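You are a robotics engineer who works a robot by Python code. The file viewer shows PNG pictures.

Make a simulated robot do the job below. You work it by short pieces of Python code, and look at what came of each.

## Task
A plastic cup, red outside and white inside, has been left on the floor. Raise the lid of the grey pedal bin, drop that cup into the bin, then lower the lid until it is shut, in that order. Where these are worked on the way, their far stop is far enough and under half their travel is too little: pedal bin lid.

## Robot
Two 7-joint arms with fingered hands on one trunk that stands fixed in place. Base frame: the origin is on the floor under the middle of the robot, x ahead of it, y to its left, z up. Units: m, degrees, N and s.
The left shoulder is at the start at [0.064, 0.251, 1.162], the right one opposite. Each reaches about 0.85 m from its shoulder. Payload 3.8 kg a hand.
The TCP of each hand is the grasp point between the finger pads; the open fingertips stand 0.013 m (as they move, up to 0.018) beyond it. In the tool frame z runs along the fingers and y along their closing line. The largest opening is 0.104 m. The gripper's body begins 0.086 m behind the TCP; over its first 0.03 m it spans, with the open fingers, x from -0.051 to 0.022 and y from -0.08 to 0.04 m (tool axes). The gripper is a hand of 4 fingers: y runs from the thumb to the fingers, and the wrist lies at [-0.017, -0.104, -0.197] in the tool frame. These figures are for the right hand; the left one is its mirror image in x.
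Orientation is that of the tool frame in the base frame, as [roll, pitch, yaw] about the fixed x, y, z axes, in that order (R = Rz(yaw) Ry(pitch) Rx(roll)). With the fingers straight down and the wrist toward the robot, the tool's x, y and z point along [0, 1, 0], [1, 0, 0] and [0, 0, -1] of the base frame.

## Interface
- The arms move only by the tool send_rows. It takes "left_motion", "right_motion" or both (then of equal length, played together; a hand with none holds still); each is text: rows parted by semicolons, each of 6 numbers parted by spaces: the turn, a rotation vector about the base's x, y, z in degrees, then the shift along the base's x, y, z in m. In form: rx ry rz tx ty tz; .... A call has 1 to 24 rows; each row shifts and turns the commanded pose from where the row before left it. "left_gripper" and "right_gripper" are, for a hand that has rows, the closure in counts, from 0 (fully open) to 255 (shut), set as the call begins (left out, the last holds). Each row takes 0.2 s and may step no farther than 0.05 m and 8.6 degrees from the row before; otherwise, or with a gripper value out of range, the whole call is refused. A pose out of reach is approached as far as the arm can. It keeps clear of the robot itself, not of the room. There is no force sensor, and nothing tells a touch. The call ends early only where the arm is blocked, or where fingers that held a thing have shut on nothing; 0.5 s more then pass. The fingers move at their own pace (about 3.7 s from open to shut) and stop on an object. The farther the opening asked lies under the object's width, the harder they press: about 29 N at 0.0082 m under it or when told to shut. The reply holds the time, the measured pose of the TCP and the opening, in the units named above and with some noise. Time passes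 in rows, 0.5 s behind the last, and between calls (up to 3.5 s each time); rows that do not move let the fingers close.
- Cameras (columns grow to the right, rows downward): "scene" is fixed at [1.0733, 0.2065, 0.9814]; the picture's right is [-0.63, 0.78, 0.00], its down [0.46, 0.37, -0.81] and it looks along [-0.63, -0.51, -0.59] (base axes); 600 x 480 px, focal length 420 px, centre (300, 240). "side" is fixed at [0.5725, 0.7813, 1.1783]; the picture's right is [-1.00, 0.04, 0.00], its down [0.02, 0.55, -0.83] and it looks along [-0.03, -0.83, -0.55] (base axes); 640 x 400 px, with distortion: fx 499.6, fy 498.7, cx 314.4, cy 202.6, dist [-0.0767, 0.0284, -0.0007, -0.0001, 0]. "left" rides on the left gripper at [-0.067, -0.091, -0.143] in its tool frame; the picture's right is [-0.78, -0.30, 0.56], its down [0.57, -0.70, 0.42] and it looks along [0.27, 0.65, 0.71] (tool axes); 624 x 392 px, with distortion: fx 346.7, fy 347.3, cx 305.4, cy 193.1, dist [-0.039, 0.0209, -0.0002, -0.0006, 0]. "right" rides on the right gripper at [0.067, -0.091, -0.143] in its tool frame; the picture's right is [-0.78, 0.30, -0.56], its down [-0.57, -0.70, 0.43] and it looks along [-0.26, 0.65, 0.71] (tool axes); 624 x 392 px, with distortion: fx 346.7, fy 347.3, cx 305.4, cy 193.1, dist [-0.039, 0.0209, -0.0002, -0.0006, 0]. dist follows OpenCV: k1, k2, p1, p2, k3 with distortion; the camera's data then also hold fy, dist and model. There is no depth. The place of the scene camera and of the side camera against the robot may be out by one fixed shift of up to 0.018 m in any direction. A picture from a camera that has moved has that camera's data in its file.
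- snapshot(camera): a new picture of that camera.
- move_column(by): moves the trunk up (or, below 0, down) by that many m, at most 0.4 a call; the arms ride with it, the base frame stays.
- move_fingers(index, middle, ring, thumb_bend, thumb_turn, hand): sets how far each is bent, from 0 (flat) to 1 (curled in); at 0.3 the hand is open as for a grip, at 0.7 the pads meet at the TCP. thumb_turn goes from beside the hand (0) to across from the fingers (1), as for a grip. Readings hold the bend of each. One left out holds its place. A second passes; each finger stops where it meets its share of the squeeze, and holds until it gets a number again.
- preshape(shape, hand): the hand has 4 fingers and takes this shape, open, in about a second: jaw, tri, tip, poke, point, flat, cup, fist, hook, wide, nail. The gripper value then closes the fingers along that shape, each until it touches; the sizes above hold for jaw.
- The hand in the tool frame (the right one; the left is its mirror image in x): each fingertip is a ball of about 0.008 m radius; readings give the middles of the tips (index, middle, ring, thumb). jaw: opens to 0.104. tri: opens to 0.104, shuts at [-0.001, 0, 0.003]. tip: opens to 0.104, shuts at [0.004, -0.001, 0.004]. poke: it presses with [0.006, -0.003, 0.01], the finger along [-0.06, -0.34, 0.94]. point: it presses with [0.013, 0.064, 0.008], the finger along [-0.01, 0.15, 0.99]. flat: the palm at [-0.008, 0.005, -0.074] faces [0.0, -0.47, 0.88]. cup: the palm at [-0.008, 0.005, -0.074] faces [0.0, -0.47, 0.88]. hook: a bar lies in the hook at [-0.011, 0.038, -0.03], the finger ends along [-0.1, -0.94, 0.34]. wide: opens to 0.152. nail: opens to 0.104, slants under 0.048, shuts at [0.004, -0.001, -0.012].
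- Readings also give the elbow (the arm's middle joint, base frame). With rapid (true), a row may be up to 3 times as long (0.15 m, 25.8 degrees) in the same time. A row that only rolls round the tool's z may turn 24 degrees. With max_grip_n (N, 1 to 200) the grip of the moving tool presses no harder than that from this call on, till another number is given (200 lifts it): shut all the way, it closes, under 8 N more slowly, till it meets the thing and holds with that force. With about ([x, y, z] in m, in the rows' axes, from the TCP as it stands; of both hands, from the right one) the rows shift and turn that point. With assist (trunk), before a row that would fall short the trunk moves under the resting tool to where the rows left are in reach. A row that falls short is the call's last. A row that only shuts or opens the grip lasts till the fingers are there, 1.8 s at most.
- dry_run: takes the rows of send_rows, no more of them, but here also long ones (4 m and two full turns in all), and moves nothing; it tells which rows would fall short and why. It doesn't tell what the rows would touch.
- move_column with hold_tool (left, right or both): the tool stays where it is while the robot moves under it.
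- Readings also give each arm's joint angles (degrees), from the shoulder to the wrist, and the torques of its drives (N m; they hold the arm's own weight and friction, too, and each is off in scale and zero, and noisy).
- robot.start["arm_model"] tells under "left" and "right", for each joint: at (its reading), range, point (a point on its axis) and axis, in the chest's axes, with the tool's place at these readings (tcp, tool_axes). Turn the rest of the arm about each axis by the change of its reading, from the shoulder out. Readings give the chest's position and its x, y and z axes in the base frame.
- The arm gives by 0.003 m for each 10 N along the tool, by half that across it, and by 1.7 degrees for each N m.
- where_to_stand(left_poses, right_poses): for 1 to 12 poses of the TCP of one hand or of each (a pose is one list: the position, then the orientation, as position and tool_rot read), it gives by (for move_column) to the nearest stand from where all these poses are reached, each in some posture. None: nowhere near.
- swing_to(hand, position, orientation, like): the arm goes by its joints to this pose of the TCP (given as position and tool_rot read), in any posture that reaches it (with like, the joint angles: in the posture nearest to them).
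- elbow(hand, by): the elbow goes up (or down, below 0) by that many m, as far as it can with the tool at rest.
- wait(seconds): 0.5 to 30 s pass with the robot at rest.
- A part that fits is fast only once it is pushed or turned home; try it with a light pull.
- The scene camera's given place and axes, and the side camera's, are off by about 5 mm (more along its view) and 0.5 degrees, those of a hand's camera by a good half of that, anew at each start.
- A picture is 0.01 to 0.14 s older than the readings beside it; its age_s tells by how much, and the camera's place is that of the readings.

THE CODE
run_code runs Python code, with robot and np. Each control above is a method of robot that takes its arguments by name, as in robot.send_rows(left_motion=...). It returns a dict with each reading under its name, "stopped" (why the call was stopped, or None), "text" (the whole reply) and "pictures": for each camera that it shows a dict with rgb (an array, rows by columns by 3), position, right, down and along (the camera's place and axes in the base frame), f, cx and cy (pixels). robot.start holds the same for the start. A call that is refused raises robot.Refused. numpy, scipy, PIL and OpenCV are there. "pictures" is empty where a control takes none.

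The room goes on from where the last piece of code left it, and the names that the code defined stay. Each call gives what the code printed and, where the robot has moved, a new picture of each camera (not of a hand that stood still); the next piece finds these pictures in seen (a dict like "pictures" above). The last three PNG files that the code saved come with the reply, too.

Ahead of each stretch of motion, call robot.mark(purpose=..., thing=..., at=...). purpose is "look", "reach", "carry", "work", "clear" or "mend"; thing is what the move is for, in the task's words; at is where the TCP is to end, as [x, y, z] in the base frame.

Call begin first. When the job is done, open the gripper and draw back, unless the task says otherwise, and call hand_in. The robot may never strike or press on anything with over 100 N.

Request:
begin()

```text
The code runs in /workdir/runs/start0.
time: 0.0
left_position: [0.3642, -0.0114, 0.7835]
left_tool_rot: [-179.9, 0.0, 90.0]
left_gripper_width: 0.1034
left_shape: jaw
left_bend: [0.3, 0.3, 0.3, 0.3, 0.98]
left_fingertips: [[-0.0127, 0.0594, 0.0025], [0.0105, 0.0595, 0.004], [0.0349, 0.0599, 0.0005], [0.0, -0.0607, 0.0014]]
left_joint angles: [19.5, 4.9, -60.1, 120.4, -19.1, -102.9, 54.0]
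left_joint torques: [10.19, -5.94, 1.91, 4.93, -0.86, 0.42, 0.04]
left_elbow: [0.1523, 0.2539, 0.8479]
right_position: [0.3311, -0.3315, 0.7865]
right_tool_rot: [-179.8, 0.1, 90.0]
right_gripper_width: 0.1037
right_shape: jaw
right_bend: [0.3, 0.3, 0.3, 0.3, 0.98]
right_fingertips: [[0.0121, 0.0591, 0.0029], [-0.011, 0.0601, 0.0038], [-0.0349, 0.0592, -0.0003], [-0.0003, -0.06, 0.0003]]
right_joint angles: [-26.3, 35.2, 10.9, 141.9, 23.1, -70.9, 22.2]
right_joint torques: [0.69, 6.16, 2.66, 4.47, -0.28, 1.02, 0.06]
right_elbow: [-0.0548, -0.4387, 0.9258]
trunk travel left (down, up): [-0.314, 0.442]
chest position: [0.0467, -0.0012, 1.1633]
chest axes: [[0.9928, 0.0001, -0.1197], [0.0, 1.0, 0.0011], [0.1197, -0.0011, 0.9928]]
at 0 s; pictures: scene, right, left, side
```

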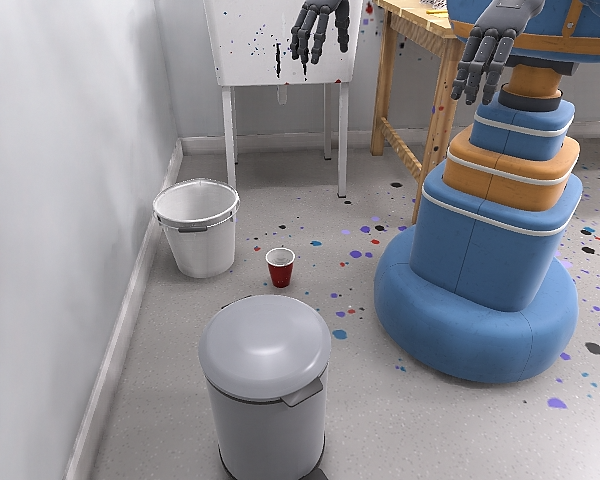

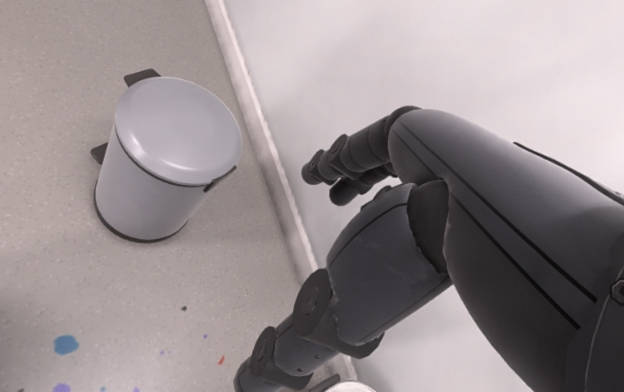

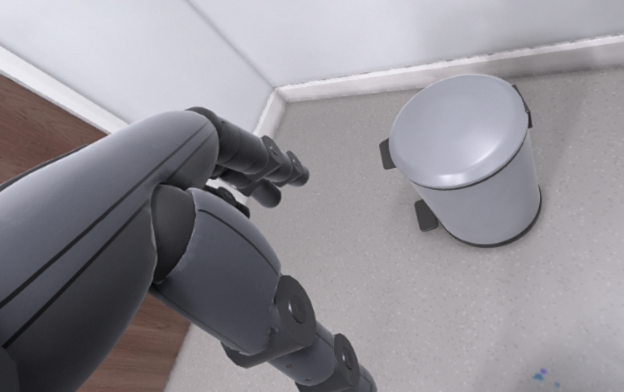

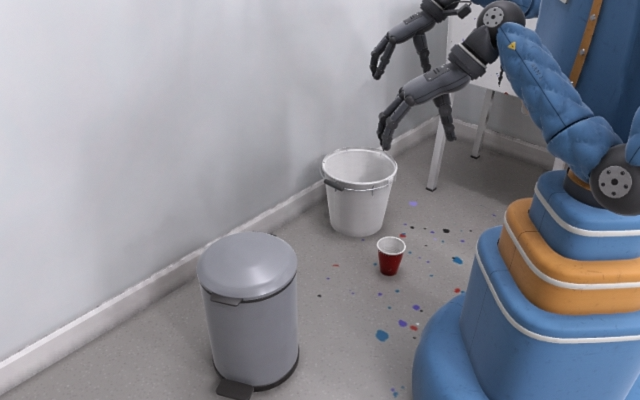

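```python
import json, cv2
from PIL import Image
S=robot.start
print(S.keys())
for k,v in S.items():
    if k not in('pictures','text'): print(k, v)
for c,p in S['pictures'].items():
    print(c,{k:v for k,v in p.items() if k!='rgb'})
def crop(p,box,s,name):
    im=Image.fromarray(p['rgb']).crop(box); im=im.resize((im.width*s,im.height*s),Image.BICUBIC); im.save(name)
P0=S['pictures']
crop(P0['scene'],(170,230,370,480),5,'a.png')
crop(P0['side'],(180,210,430,400),5,'b.png')
crop(P0['left'],(360,55,560,260),5,'c.png')
```

```text
dict_keys(['stopped', 'text', 'time', 'left_position', 'left_tool_rot', 'left_gripper_width', 'left_shape', 'left_bend', 'left_fingertips', 'left_joint angles', 'left_joint torques', 'left_elbow', 'right_position', 'right_tool_rot', 'right_gripper_width', 'right_shape', 'right_bend', 'right_fingertips', 'right_joint angles', 'right_joint torques', 'right_elbow', 'trunk travel left (down, up)', 'chest position', 'chest axes', 'pictures', 'arm_model'])
stopped None
time 0.0
left_position [0.3642, -0.0114, 0.7835]
left_tool_rot [-179.9, 0.0, 90.0]
left_gripper_width 0.1034
left_shape jaw
left_bend [0.3, 0.3, 0.3, 0.3, 0.98]
left_fingertips [[-0.0127, 0.0594, 0.0025], [0.0105, 0.0595, 0.004], [0.0349, 0.0599, 0.0005], [0.0, -0.0607, 0.0014]]
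left_joint angles [19.5, 4.9, -60.1, 120.4, -19.1, -102.9, 54.0]
left_joint torques [10.19, -5.94, 1.91, 4.93, -0.86, 0.42, 0.04]
left_elbow [0.1523, 0.2539, 0.8479]
right_position [0.3311, -0.3315, 0.7865]
right_tool_rot [-179.8, 0.1, 90.0]
right_gripper_width 0.1037
right_shape jaw
right_bend [0.3, 0.3, 0.3, 0.3, 0.98]
right_fingertips [[0.0121, 0.0591, 0.0029], [-0.011, 0.0601, 0.0038], [-0.0349, 0.0592, -0.0003], [-0.0003, -0.06, 0.0003]]
right_joint angles [-26.3, 35.2, 10.9, 141.9, 23.1, -70.9, 22.2]
right_joint torques [0.69, 6.16, 2.66, 4.47, -0.28, 1.02, 0.06]
right_elbow [-0.0548, -0.4387, 0.9258]
trunk travel left (down, up) [-0.314, 0.442]
chest position [0.0467, -0.0012, 1.1633]
chest axes [[0.9928, 0.0001, -0.1197], [0.0, 1.0, 0.0011], [0.1197, -0.0011, 0.9928]]
arm_model {'left': {'at': [19.46, 4.9, -60.1, 120.37, -19.07, -102.88, 54.0], 'range': [[-66.0, 170.0], [-23.0, 147.0], [-147.0, 147.0], [2.0, 144.0], [-164.0, 164.0], [-115.0, 115.0], [-172.0, 172.0]], 'point': [[0.0177, 0.1829, 0.0005], [0.0177, 0.2519, 0.0004], [0.05, 0.26, -0.0904], [0.1399, 0.2535, -0.2994], [0.1804, 0.1678, -0.2687], [0.2326, 0.0083, -0.1555], [0.2707, 0.0082, -0.1951]], 'axis': [[-0.0001, -1.0, 0.001], [0.9423, 0.0002, 0.3349], [-0.3337, -0.0844, 0.9389], [-0.8026, -0.4969, -0.3299], [-0.2579, 0.7879, -0.5592], [-0.5828, -0.5885, -0.5603], [-0.6937, 0.0012, 0.7203]], 'slides': [False, False, False, False, False, False, False], 'tcp': [0.3599, -0.0088, -0.338], 'tool_axes': [[0.0003, 1.0, -0.0014], [0.9927, -0.0001, 0.1206], [0.1206, -0.0015, -0.9927]]}, 'right': {'at': [-26.28, 35.16, 10.91, 141.91, 23.09, -70.9, 22.19], 'range': [[-66.0, 170.0], [-23.0, 147.0], [-147.0, 147.0], [2.0, 144.0], [-164.0, 164.0], [-115.0, 115.0], [-172.0, 172.0]], 'point': [[0.0177, -0.1804, 0.0008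], [0.0177, -0.2494, 0.0009], [-0.0172, -0.3052, -0.07], [-0.0711, -0.4399, -0.2454], [0.0256, -0.4199, -0.2313], [0.199, -0.3475, -0.1563], [0.2372, -0.3475, -0.1959]], 'axis': [[-0.0001, -1.0, 0.001], [-0.8975, 0.0006, 0.441], [-0.3606, -0.5765, -0.7332], [0.0793, -0.8022, 0.5918], [0.8571, 0.358, 0.3704], [0.2726, -0.9253, 0.2636], [0.6935, -0.0009, -0.7204]], 'slides': [False, False, False, False, False, False, False], 'tcp': [0.3263, -0.3309, -0.3389], 'tool_axes': [[-0.0005, 1.0, -0.0018], [0.9927, 0.0007, 0.1203], [0.1203, -0.0017, -0.9927]]}}
scene {'position': array([1.0733, 0.2065, 0.9814]), 'right': array([-0.6319,  0.7751,  0.    ]), 'down': array([ 0.4562,  0.3719, -0.8084]), 'along': array([-0.6266, -0.5108, -0.5886]), 'f': 420.5, 'cx': 300.0, 'cy': 240.0, 'age_s': 0.049}
right {'position': array([ 0.2413, -0.267 ,  0.9273]), 'right': array([ 0.2963, -0.7758,  0.557 ]), 'down': array([-0.7014, -0.5726, -0.4244]), 'along': array([ 0.6482, -0.2649, -0.7139]), 'f': 346.7, 'cx': 305.4, 'cy': 193.1, 'fy': 347.3, 'dist': array([-0.039 ,  0.0209, -0.0002, -0.0006,  0.    ]), 'model': 'radial', 'age_s': 0.033}
left {'position': array([ 0.2752, -0.0763,  0.9266]), 'right': array([-0.2959, -0.7749, -0.5585]), 'down': array([-0.7019,  0.573 , -0.4231]), 'along': array([ 0.648 ,  0.2668, -0.7134]), 'f': 346.7, 'cx': 305.4, 'cy': 193.1, 'fy': 347.3, 'dist': array([-0.039 ,  0.0209, -0.0002, -0.0006,  0.    ]), 'model': 'radial', 'age_s': 0.045}
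side {'position': array([0.5725, 0.7813, 1.1783]), 'right': array([-0.9993,  0.0372,  0.    ]), 'down': array([ 0.0206,  0.5528, -0.8331]), 'along': array([-0.031 , -0.8325, -0.5531]), 'f': 499.6, 'cx': 314.4, 'cy': 202.6, 'fy': 498.7, 'dist': array([-0.0767,  0.0284, -0.0007, -0.0001,  0.    ]), 'model': 'radial', 'age_s': 0.039}
at 0 s; pictures: a.png, b.png, c.png
```

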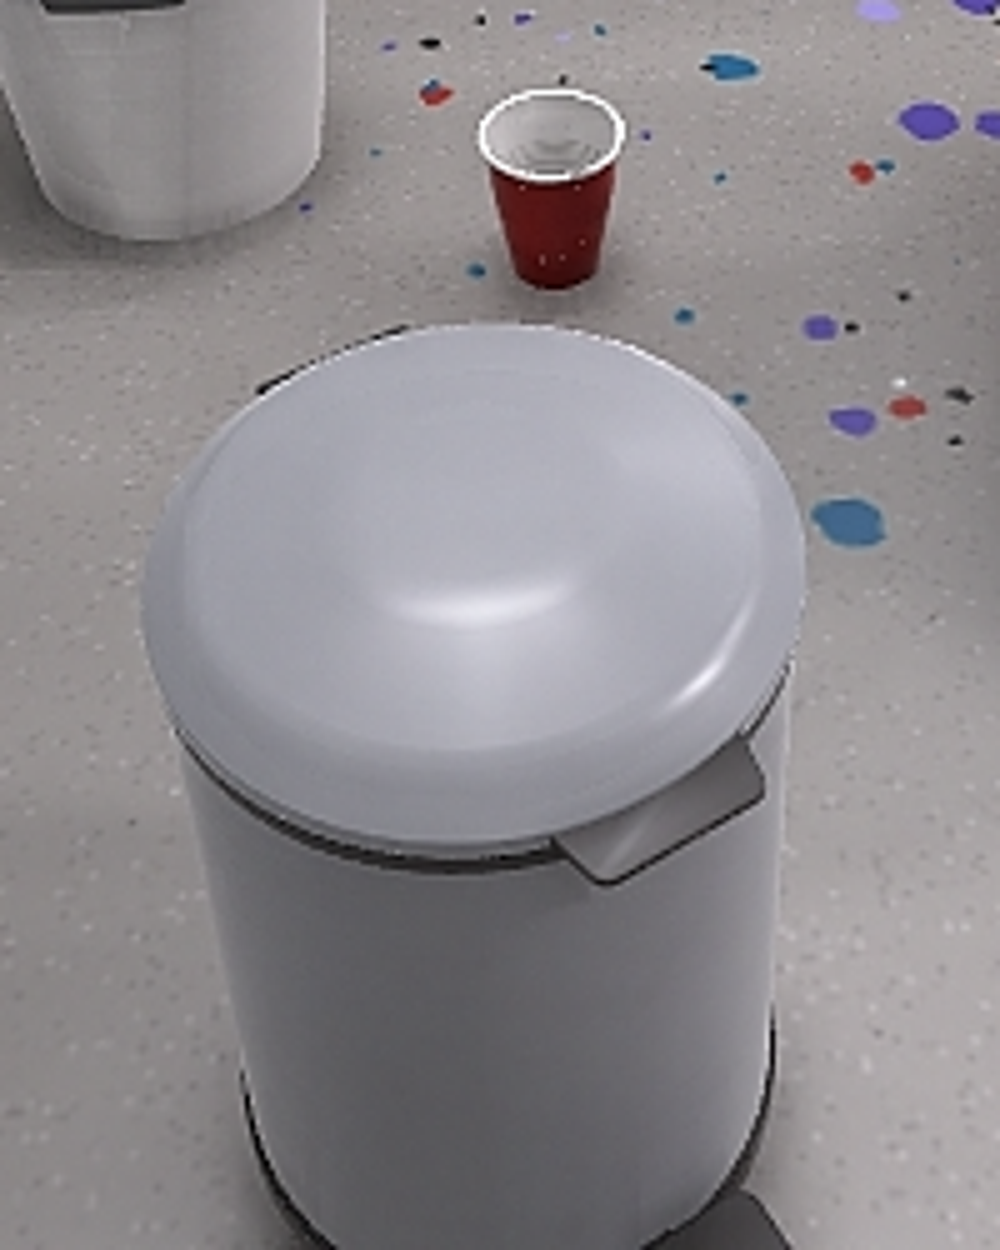

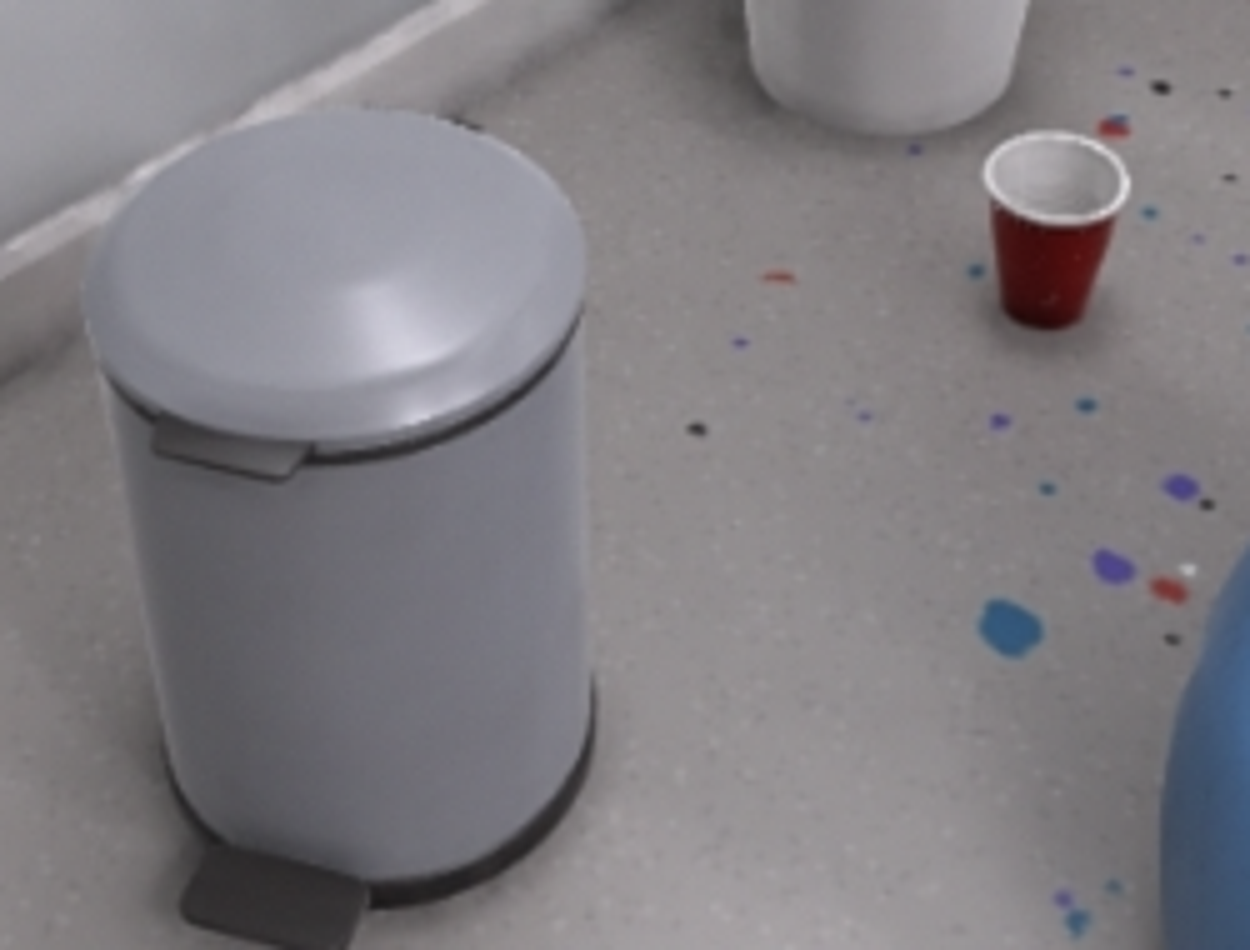

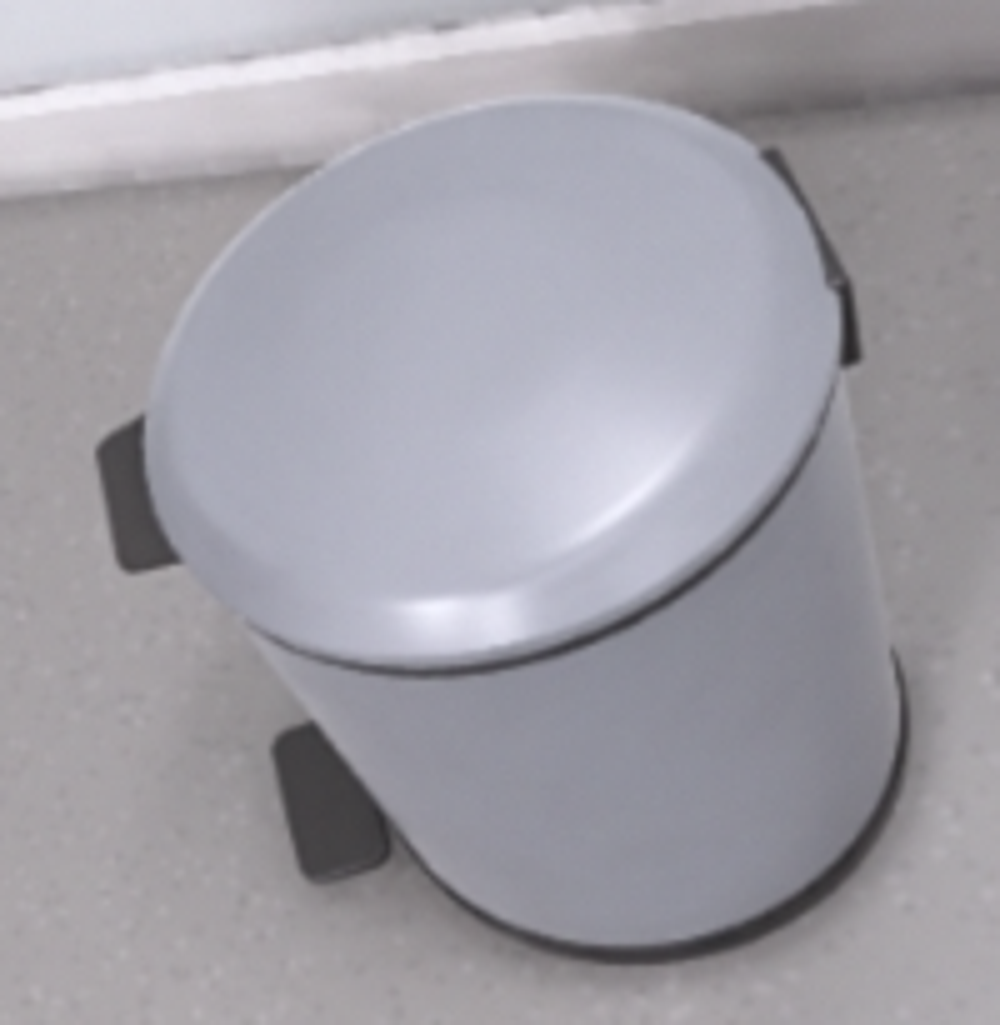

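```python
from scipy.spatial.transform import Rotation as Rot
from scipy.optimize import least_squares
np.set_printoptions(precision=4,suppress=True,linewidth=160)
def KD(p):
    K=np.array([[p['f'],0,p['cx']],[0,p.get('fy',p['f']),p['cy']],[0,0,1.]]); D=np.array(p.get('dist',np.zeros(5)),float); return K,D
def ray(p,uv):
    K,D=KD(p); n=cv2.undistortPoints(np.array([[uv]],float),K,D)[0,0]
    d=n[0]*np.array(p['right'])+n[1]*np.array(p['down'])+np.array(p['along']); return np.array(p['position'],float),d/np.linalg.norm(d)
def proj(p,X):
    X=np.atleast_2d(np.array(X,float))-p['position']; C=np.stack([X@p['right'],X@p['down'],X@p['along']],1)
    K,D=KD(p); return cv2.projectPoints(C,np.zeros(3),np.zeros(3),K,D)[0][:,0]
def tri(obs):
    A=np.zeros((3,3));b=np.zeros(3)
    for p,uv in obs:
        o,d=ray(p,uv);M=np.eye(3)-np.outer(d,d);A+=M;b+=M@o
    X=np.linalg.solve(A,b); return X,[np.round(proj(p,X)[0]-uv,1) for p,uv in obs]
def onz(p,uv,z):
    o,d=ray(p,uv); return o+d*(z-o[2])/d[2]
A=lambda x,y:(170+x/5,230+y/5)
B=lambda x,y:(180+x/5,210+y/5)
C=lambda x,y:(360+x/5,55+y/5)
sc,sd,lf,rt=P0['scene'],P0['side'],P0['left'],P0['right']
print('tab +x outer',tri([(sc,A(603,890)),(sd,B(150,455)),(lf,C(93,447))]))
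print('tab -x outer',tri([(sc,A(770,790)),(sd,B(285,484)),(lf,C(122,577))]))
print('pedal +x outer',tri([(sd,B(177,918)),(lf,C(268,735))]))
print('hinge +x',tri([(sc,A(258,388)),(lf,C(775,149))]))
print('hinge -x',tri([(sc,A(408,325)),(lf,C(848,283)),(sd,B(484,125))]))
print('cup rim',tri([(sc,A(552,135)),(sd,B(1057,178))]))
print('blue spot',tri([(sc,A(849,522)),(sd,B(1011,628)),(rt,(65.5,344.5))]))
print('purple spot',tri([(sc,A(853,420)),(sd,B(1113,567))]))
print('cup bottom',onz(sc,A(556,263),0),onz(sd,B(1044,300),0))
crop(rt,(70,55,260,255),5,'a.png')
```

```text
tab +x outer (array([ 0.7804, -0.0565,  0.3555]), [array([-2.1,  0.2]), array([ 0.9, -0.4]), array([-1.2,  1.1])])
tab -x outer (array([ 0.7158, -0.0365,  0.3548]), [array([-2. ,  0.4]), array([ 1.2, -0.4]), array([-1.3,  0.8])])
pedal +x outer (array([ 0.8068, -0.037 ,  0.0328]), [array([-0.7, -0.5]), array([0.1, 0.7])])
hinge +x (array([ 0.6963, -0.3127,  0.3597]), [array([-1.2, -0.9]), array([-0.9,  1.7])])
hinge -x (array([ 0.6323, -0.2908,  0.3623]), [array([-1.8, -1.2]), array([-1.8,  1.5]), array([0.5, 0.4])])
cup rim (array([ 0.2616, -0.5403,  0.1137]), [array([-0.2, -1. ]), array([-0.3,  0.9])])
blue spot (array([ 0.3303, -0.2459,  0.0024]), [array([-0.5, -0.5]), array([-1. ,  0.1]), array([-2.1,  1. ])])
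purple spot (array([ 0.2565, -0.2924,  0.0006]), [array([-0.1, -0.6]), array([-0.2,  0.5])])
cup bottom [ 0.2652 -0.5367  0.    ] [ 0.2585 -0.5489  0.    ]
at 0 s; pictures: a.png
```

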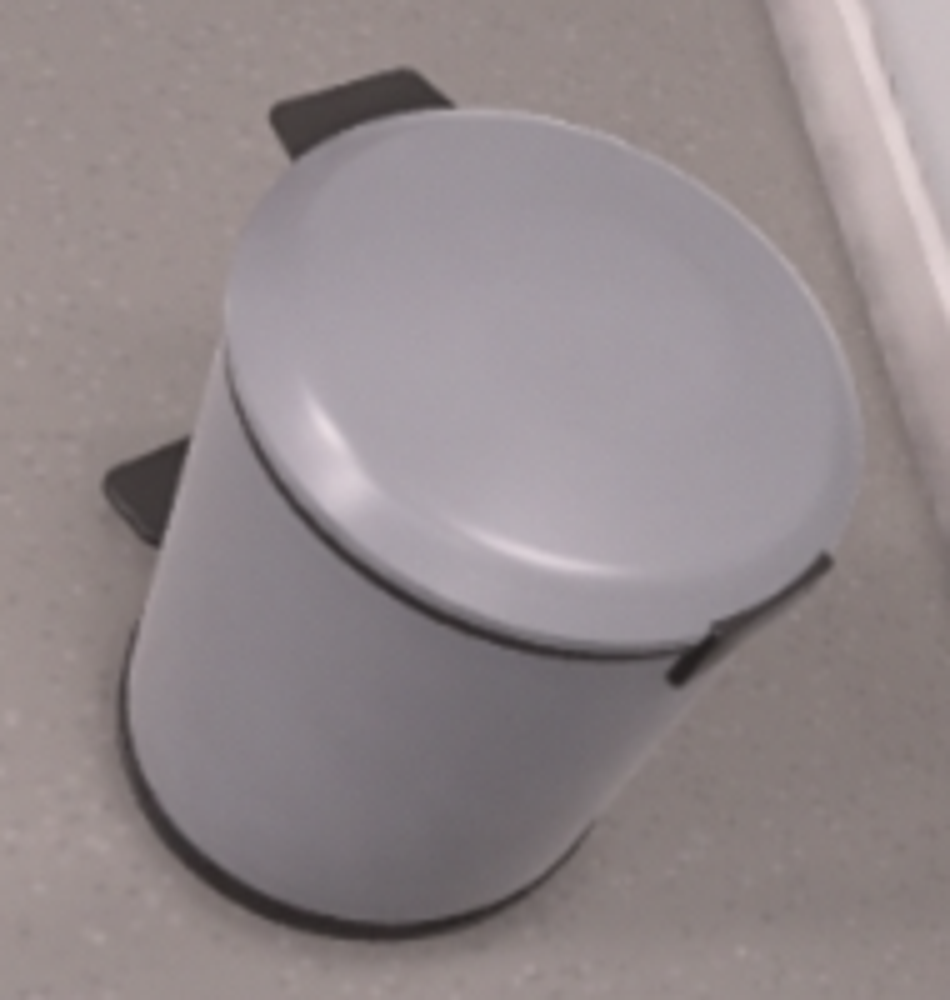

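```python
Dd=lambda x,y:(70+x/5,55+y/5)
print('tab +x outer',tri([(lf,C(93,447)),(rt,Dd(409,64))]), tri([(sc,A(603,890)),(sd,B(150,455))]))
print('tab -x outer',tri([(lf,C(122,577)),(rt,Dd(264,107))]), tri([(sc,A(770,790)),(sd,B(285,484))]))
print('tab +x outer',tri([(lf,C(93,447)),(rt,Dd(409,64)),(sc,A(603,890)),(sd,B(150,455))]))
print('tab -x outer',tri([(lf,C(122,577)),(rt,Dd(264,107)),(sc,A(770,790)),(sd,B(285,484))]))
print('hinge +x',tri([(rt,Dd(833,560)),(lf,C(775,149))]))
print('hinge -x',tri([(rt,Dd(722,640)),(lf,C(848,283))]))
print('tab roots',tri([(sc,A(553,840)),(sd,B(160,415))]),tri([(sc,A(745,735)),(sd,B(315,445))]))
# lid circle
def fitc(pts):
    pts=np.array(pts)[:,:2]; r=least_squares(lambda q:np.linalg.norm(pts-q[:2],axis=1)-q[2],[*pts.mean(0),0.1]); return r.x,np.abs(r.fun).max()
for z in (0.35,0.36,0.37):
    print(z,fitc([onz(sc,A(*u),z) for u in [(141,600),(175,725),(300,818),(450,845),(790,660),(805,560),(720,395),(500,324),(230,415)]]),
      fitc([onz(sd,B(*u),z) for u in [(86,300),(130,390),(320,440),(480,410),(585,260),(520,150),(360,108),(180,160)]]),
      fitc([onz(lf,C(*u),z) for u in [(143,450),(200,580),(430,662),(700,565),(838,330),(760,152),(560,94),(300,180)]]),
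      fitc([onz(rt,Dd(*u),z) for u in [(224,310),(300,490),(600,645),(862,440),(760,230),(470,108),(300,155)]]))
print('wall',[onz(sd,u,0) for u in [(0,397),(190,290),(300,223)]],[onz(sc,u,0) for u in [(92,478),(150,270),(183,155)]])
print('cup rim r',fitc([onz(sc,A(*u),.114) for u in [(478,135),(552,89),(627,132),(552,182)]]),fitc([onz(sd,B(*u),.114) for u in [(983,176),(1057,130),(1131,182),(1060,226)]]))
print('bucket',tri([(sc,(196.5,202)),(sd,(359.5,167))]))
print('sink leg',onz(sc,(342,197),0),onz(sc,(327,159),0),onz(sd,(431,190),0), 'table leg',onz(sc,(417,222),0),onz(sc,(377,155),0))
print('base',[onz(sc,u,0.08) for u in [(374,290),(400,345),(480,382)]])
```

```text
tab +x outer (array([ 0.7876, -0.0601,  0.3514]), [array([-0.5, -1. ]), array([-0.8,  0.8])]) (array([ 0.7808, -0.0514,  0.3602]), [array([0.1, 0.6]), array([ 0.2, -0.3])])
tab -x outer (array([ 0.7208, -0.0398,  0.3527]), [array([-0.7, -1.3]), array([-1.2,  1. ])]) (array([ 0.717 , -0.0314,  0.3601]), [array([0.1, 0.7]), array([ 0.3, -0.4])])
tab +x outer (array([ 0.7818, -0.0581,  0.3556]), [array([-0.9,  0.3]), array([-2.8,  0.1]), array([-3.4,  0.2]), array([ 0.4, -1. ])])
tab -x outer (array([ 0.7173, -0.0378,  0.3553]), [array([-1.2, -0.2]), array([-3.1,  0.3]), array([-3.1,  0.5]), array([ 0.5, -0.9])])
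hinge +x (array([ 0.697 , -0.3149,  0.3632]), [array([-0.4,  0.4]), array([-0.3, -0.5])])
hinge -x (array([ 0.6369, -0.2965,  0.3577]), [array([-0.4,  0.4]), array([-0.3, -0.5])])
tab roots (array([ 0.7788, -0.0745,  0.3632]), [array([0.1, 0.6]), array([ 0.2, -0.3])]) (array([ 0.7054, -0.0511,  0.3632]), [array([-0. , -0.2]), array([-0.1,  0.1])])
0.35 (array([ 0.6973, -0.1864,  0.1271]), np.float64(0.0013886685564388768)) (array([ 0.7057, -0.1952,  0.1287]), np.float64(0.0036979835515111303)) (array([ 0.7103, -0.1894,  0.1277]), np.float64(0.0015290824330425612)) (array([ 0.7141, -0.1873,  0.1271]), np.float64(0.0010996441897657139))
0.36 (array([ 0.7033, -0.1802,  0.1251]), np.float64(0.0013666750719955323)) (array([ 0.7041, -0.1835,  0.1271]), np.float64(0.0036533380878473187)) (array([ 0.7028, -0.1874,  0.1254]), np.float64(0.001502563488232106)) (array([ 0.7059, -0.1887,  0.1249]), np.float64(0.0010805961352991778))
0.37 (array([ 0.7092, -0.174 ,  0.1231]), np.float64(0.0013446815881067165)) (array([ 0.7025, -0.1717,  0.1255]), np.float64(0.003608692625984511)) (array([ 0.6952, -0.1854,  0.1232]), np.float64(0.0014760445418493529)) (array([ 0.6977, -0.19  ,  0.1227]), np.float64(0.001061548081058919))
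wall [array([ 1.4056, -0.0566,  0.    ]), array([ 0.9482, -0.471 ,  0.    ]), array([ 0.5698, -0.846 ,  0.    ])] [array([ 1.0209, -0.4349,  0.    ]), array([ 0.5135, -0.9488,  0.    ]), array([-0.18  , -1.6438,  0.    ])]
cup rim r (array([ 0.2644, -0.5364,  0.0496]), np.float64(0.0001297279905699278)) (array([ 0.2598, -0.5464,  0.0517]), np.float64(0.001325708603942842))
bucket (array([ 0.3438, -0.8411,  0.2517]), [array([-0.3, -1.2]), array([-0.2,  1.1])])
sink leg [-0.3551 -0.7079  0.    ] [-0.6385 -1.0011  0.    ] [-0.0161 -1.0743  0.    ] table leg [-0.3828 -0.3445 -0.    ] [-0.8529 -0.8184 -0.    ]
base [array([ 0.1734, -0.2282,  0.08  ]), array([ 0.3173, -0.0599,  0.08  ]), array([0.2959, 0.1506, 0.08  ])]
at 0 s; pictures: none, as the robot has not moved
```

```python
def Rzy(z,y):
    z=np.array(z,float);z/=np.linalg.norm(z);y=np.array(y,float);y-=z*(y@z);y/=np.linalg.norm(y);return np.stack([np.cross(y,z),y,z],1)
rpy=lambda R:Rot.from_matrix(R).as_euler('xyz',degrees=True)
Rof=lambda e:Rot.from_euler('xyz',e,degrees=True).as_matrix()
rv=lambda ax,a:Rot.from_rotvec(np.array(ax,float)/np.linalg.norm(ax)*np.radians(a)).as_matrix()
pose=lambda p,R:[float(v) for v in list(p)+list(rpy(R))]
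cup=np.array([0.263,-0.542,0.0])
Rdown=Rzy([0,0,-1],[1,0,0])
for yaw in (-60,-30,0,30,60,90):
  for tilt in (0,15):
    R=rv([0,0,1],yaw)@rv([0,1,0],tilt)@Rdown
    r=robot.where_to_stand(right_poses=[pose(cup+[0,0,0.085],R)])
    print(yaw,tilt,r['text'] if isinstance(r,dict) else r)
print(r)
```

```text
-60 0 by: None
-60 15 by: None
-30 0 by: None
-30 15 by: None
0 0 by: None
0 15 by: None
30 0 by: None
30 15 by: None
60 0 by: None
60 15 by: None
90 0 by: None
90 15 by: None
{'stopped': None, 'text': 'by: None', 'by': None, 'pictures': {}}
at 0 s; pictures: scene, side
```

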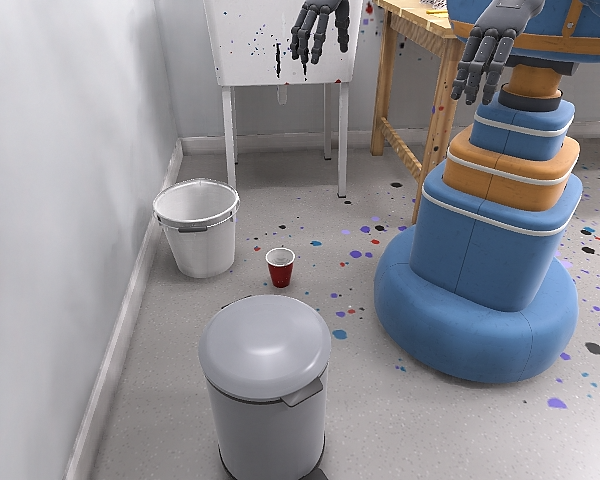

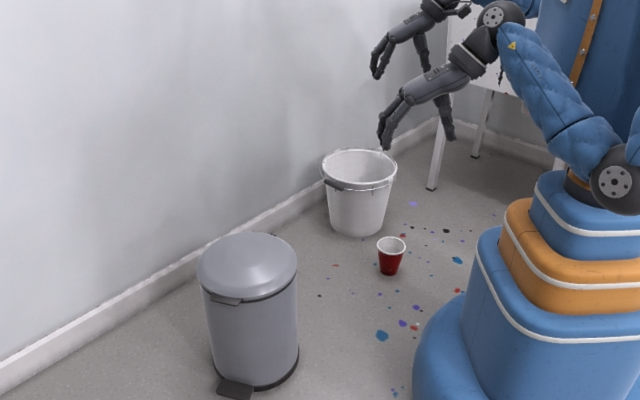

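```python
import time
t=time.time()
for z in (0.085,0.13,0.2):
  for yaw in (-120,-90,-60):
    out=[]
    for tilt in (-20,0,15):
      R=rv([0,0,1],yaw)@rv([0,1,0],tilt)@Rdown
      out.append(robot.where_to_stand(right_poses=[pose(cup+[0,0,z],R)])['by'])
    print(z,yaw,out)
print(time.time()-t)
```

```text
0.085 -120 [None, None, None]
0.085 -90 [None, None, None]
0.085 -60 [None, None, None]
0.13 -120 [None, -0.3, -0.3]
0.13 -90 [None, -0.3, -0.3]
0.13 -60 [None, -0.3, -0.3]
0.2 -120 [-0.3, -0.3, -0.3]
0.2 -90 [-0.3, -0.3, -0.3]
0.2 -60 [-0.3, -0.3, -0.3]
3.029705047607422
at 0 s; pictures: scene, side
```

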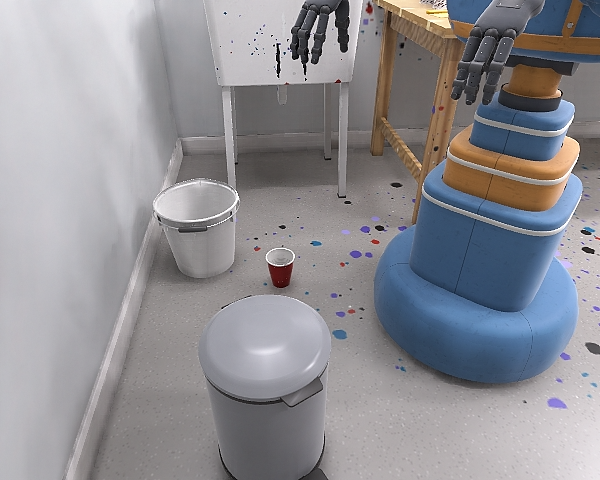

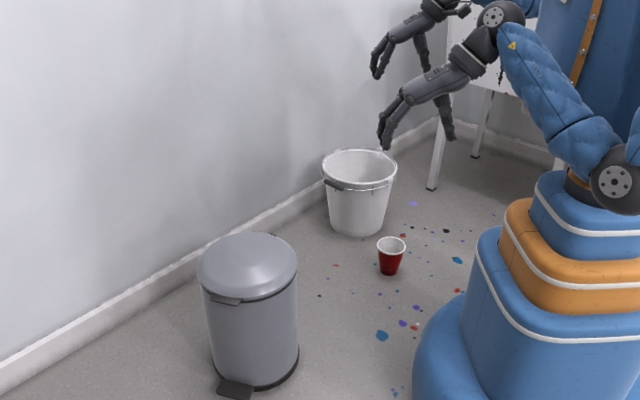

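```python
AM=S['arm_model']
def fk(h,q,chest=None):
    m=AM[h];R=np.eye(3);t=np.zeros(3);pts=[];axs=[]
    for i in range(7):
        p=np.array(m['point'][i]);a=np.array(m['axis'][i])
        pts.append(R@p+t);axs.append(R@a)
        Ri=rv(a,q[i]-m['at'][i]); t=R@(p-Ri@p)+t; R=R@Ri
    P=R@np.array(m['tcp'])+t; Rt=R@np.array(m['tool_axes']).T; pts=np.array(pts);axs=np.array(axs)
    if chest is not None:
        c,Rc=chest; return Rc@P+c,Rc@Rt,pts@Rc.T+c,axs@Rc.T
    return P,Rt,pts,axs
chest=lambda r:(np.array(r['chest position']),np.array(r['chest axes']).T)
for h in('left','right'):
    P,R,pts,axs=fk(h,S[h+'_joint angles'],chest(S));print(P,rpy(R));print(pts)
    print('wrist in tool',R.T@(pts[5]-P))
    q=list(S[h+'_joint angles'])
    for e in (2,10,20,30):
        q[3]=e;P,R,pts,axs=fk(h,q);print(e,np.linalg.norm(pts[5]-pts[1]))
Wr=np.array([-0.017,-0.104,-0.197])
def wr_ok(w,d):
    # tool in line with direction d
    R=Rot.align_vectors([d,[0.3,-0.2,1]],[-Wr/np.linalg.norm(Wr),[0,1,0]],weights=[1e4,1])[0].as_matrix()
    return robot.where_to_stand(right_poses=[pose(w-R@Wr,R),pose(cup+[0,0,0.16],rv([0,0,1],-90)@Rdown)])['by']
c0=np.array([0.25,-0.25,0.85]);bd=[]
for d in [(0,0,-1),(0,-.5,-1),(1,0,-1),(1,0,0),(1,-1,-.3),(-.3,-.5,-1),(0,-1,0),(1,.3,-.6)]:
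    d=np.array(d,float);d/=np.linalg.norm(d);lo,hi=0.4,0.9
    for i in range(8):
        m=(lo+hi)/2;b=wr_ok(c0+d*m,d)
        if b is None:hi=m
        else:lo=m;bb=b
    bd.append(c0+d*lo);print(d,lo,bb)
bd=np.array(bd);r=least_squares(lambda q:np.linalg.norm(bd-q[:3],axis=1)-q[3],[*c0,.6]);print(r.x,r.fun)
```

```text
[ 0.3638 -0.0095  0.785 ] [179.8813   0.0232  90.0109]
[[0.0643 0.1817 1.1619]
 [0.0643 0.2507 1.1619]
 [0.0856 0.2589 1.0679]
 [0.15   0.2526 0.8496]
 [0.1938 0.1669 0.8753]
 [0.2591 0.0073 0.9814]
 [0.2922 0.0073 0.9375]]
wrist in tool [ 0.0168 -0.1044 -0.1965]
2 0.620898425249635
10 0.6227688912178889
20 0.6208473834773782
30 0.6142084014052699
[ 0.3299 -0.3318  0.7873] [-179.9974    0.0506   90.0571]
[[ 0.0644 -0.1816  1.1618]
 [ 0.0644 -0.2506  1.1618]
 [ 0.0212 -0.3064  1.0956]
 [-0.0533 -0.441   0.9278]
 [ 0.0444 -0.421   0.9302]
 [ 0.2255 -0.3485  0.9839]
 [ 0.2587 -0.3485  0.9399]]
wrist in tool [-0.0169 -0.1044 -0.1965]
2 0.6209619976617303
10 0.6228191834911742
20 0.6208807519229317
30 0.6142246074599221
[ 0.  0. -1.] 0.446875 -0.3
[ 0.     -0.4472 -0.8944] 0.58359375 -0.3
[ 0.7071  0.     -0.7071] 0.542578125 -0.3
[1. 0. 0.] 0.52890625 -0.3
[ 0.6917 -0.6917 -0.2075] 0.546484375 -0.3
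[-0.2592 -0.4319 -0.8639] 0.59921875 -0.3
[ 0. -1.  0.] 0.5875 -0.3
[ 0.8305  0.2491 -0.4983] 0.53671875 -0.3
[ 0.263  -0.3255  0.8345  0.5158] [-0.0777  0.0237  0.012   0.0058 -0.0318  0.0446 -0.0034  0.0268]
at 0 s; pictures: scene, side
```

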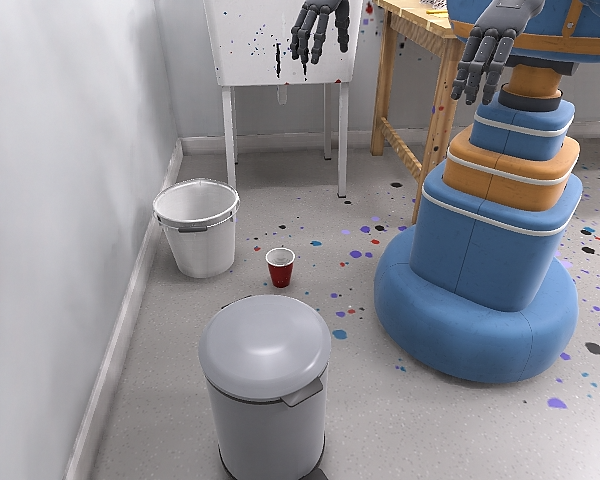

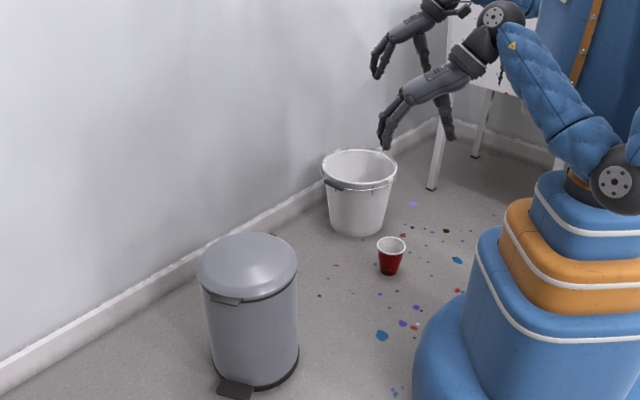

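```python
b2=bd[1:];r=least_squares(lambda q:np.linalg.norm(b2-[q[0],-.2506,q[1]],axis=1)-q[2],[.2,.86,.6]);print(r.x,r.fun)
sh=np.array([r.x[0],-.2506,r.x[1]-0.014])
for z in (0.07,0.085,0.1):
    print(z,np.linalg.norm(cup+[0,0,z]-sh), 'near rim',np.linalg.norm(cup+[-0.016,0.043,z]-sh),'max',0.6228+np.linalg.norm(Wr))
```

```text
[0.1892 0.8542 0.5901] [ 0.0002 -0.0002 -0.0004  0.0005 -0.0002 -0.      0.0001]
0.07 0.8267863290125358 near rim 0.8113323107338595 max 0.8462144131429304
0.085 0.812831077420046 near rim 0.7971065455875718 max 0.8462144131429304
0.1 0.7989136918326286 near rim 0.7829096829113554 max 0.8462144131429304
at 0 s; pictures: none, as the robot has not moved
```

```python
robot.mark(purpose="reach",thing="plastic cup and pedal bin lid",at=[0.263,-0.542,0.095])
r=robot.move_column(by=-0.314)
print(r['text'])
```

```text
time: 4.2
left_position: [0.3449, -0.0102, 0.4014]
left_tool_rot: [-163.2, 0.1, 89.9]
left_gripper_width: 0.1034
left_shape: jaw
left_bend: [0.3, 0.3, 0.3, 0.3, 0.98]
left_fingertips: [[-0.0127, 0.0594, 0.0025], [0.0105, 0.0595, 0.004], [0.0349, 0.0599, 0.0005], [0.0, -0.0607, 0.0014]]
left_joint angles: [20.2, 5.0, -62.8, 124.2, -23.7, -104.7, 54.1]
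left_joint torques: [2.23, -5.42, -0.75, 5.02, -0.51, 0.41, 0.07]
left_elbow: [0.1621, 0.2522, 0.5199]
right_position: [0.3109, -0.3323, 0.4028]
right_tool_rot: [-160.8, -0.3, 90.0]
right_gripper_width: 0.1037
right_shape: jaw
right_bend: [0.3, 0.3, 0.3, 0.3, 0.98]
right_fingertips: [[0.0121, 0.0591, 0.0029], [-0.011, 0.0601, 0.0038], [-0.035, 0.0605, 0.0011], [-0.0003, -0.06, 0.0003]]
right_joint angles: [-28.2, 34.3, 13.2, 143.9, 23.3, -69.2, 21.6]
right_joint torques: [-4.36, 4.31, 2.06, 4.3, -0.03, 0.72, 0.0]
right_elbow: [-0.0104, -0.436, 0.6722]
trunk travel left (down, up): [0.0, 0.756]
chest position: [0.1828, -0.0009, 0.8486]
chest axes: [[0.8788, 0.0005, -0.4772], [0.0, 1.0, 0.0011], [0.4772, -0.0009, 0.8788]]
the left hand was carried 0.019 m aside
the right hand was carried 0.02 m aside
at 4 s; pictures: scene, right, left, side
```

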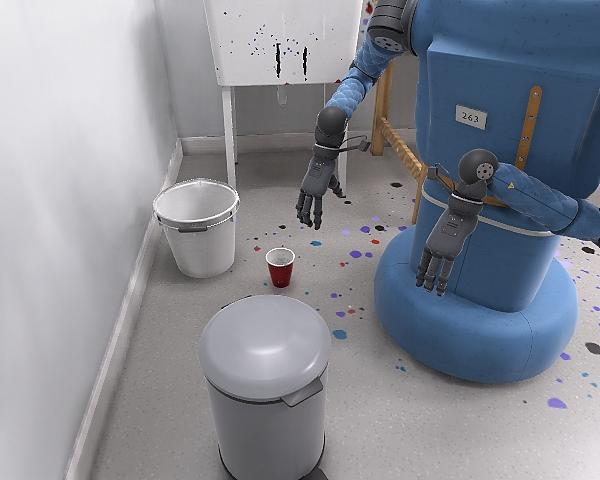

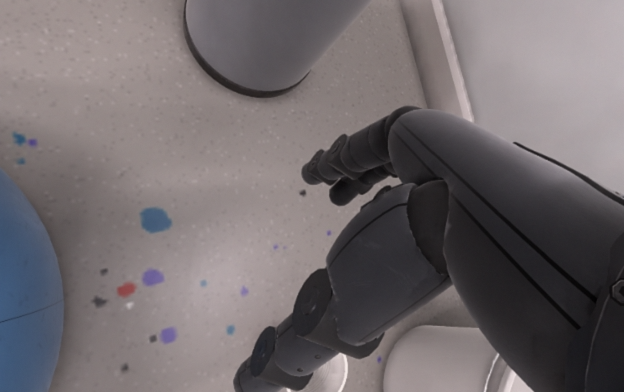

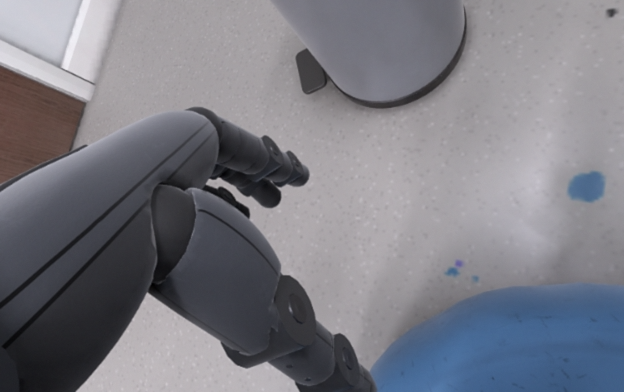

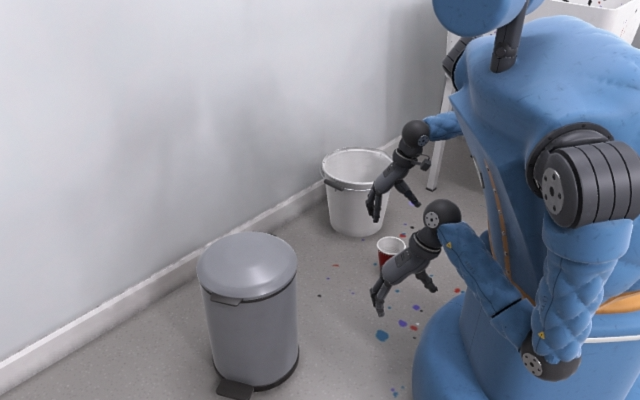

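```python
R1=r;P1=dict(seen)
def overlay(p,pts,box,s,name,cols=None):
    im=Image.fromarray(p['rgb']).crop(box); im=np.array(im.resize((im.width*s,im.height*s),Image.BICUBIC))
    if len(pts):
      for i,u in enumerate(proj(p,pts)):
        cv2.circle(im,(int((u[0]-box[0])*s),int((u[1]-box[1])*s)),2,(255,0,0) if cols is None else cols[i],-1)
    Image.fromarray(im).save(name)
def tips(r,h): return np.array(r[h+'_fingertips'])@Rof(r[h+'_tool_rot']).T+r[h+'_position']
tp=np.vstack([tips(r,'left'),tips(r,'right')])
overlay(P1['scene'],tp,(250,90,520,310),4,'a.png')
overlay(P1['side'],tp,(330,110,490,330),5,'b.png')
overlay(P1['right'],tp[4:],(0,0,624,392),2,'c.png')
```

```text
at 4 s; pictures: a.png, b.png, c.png
```

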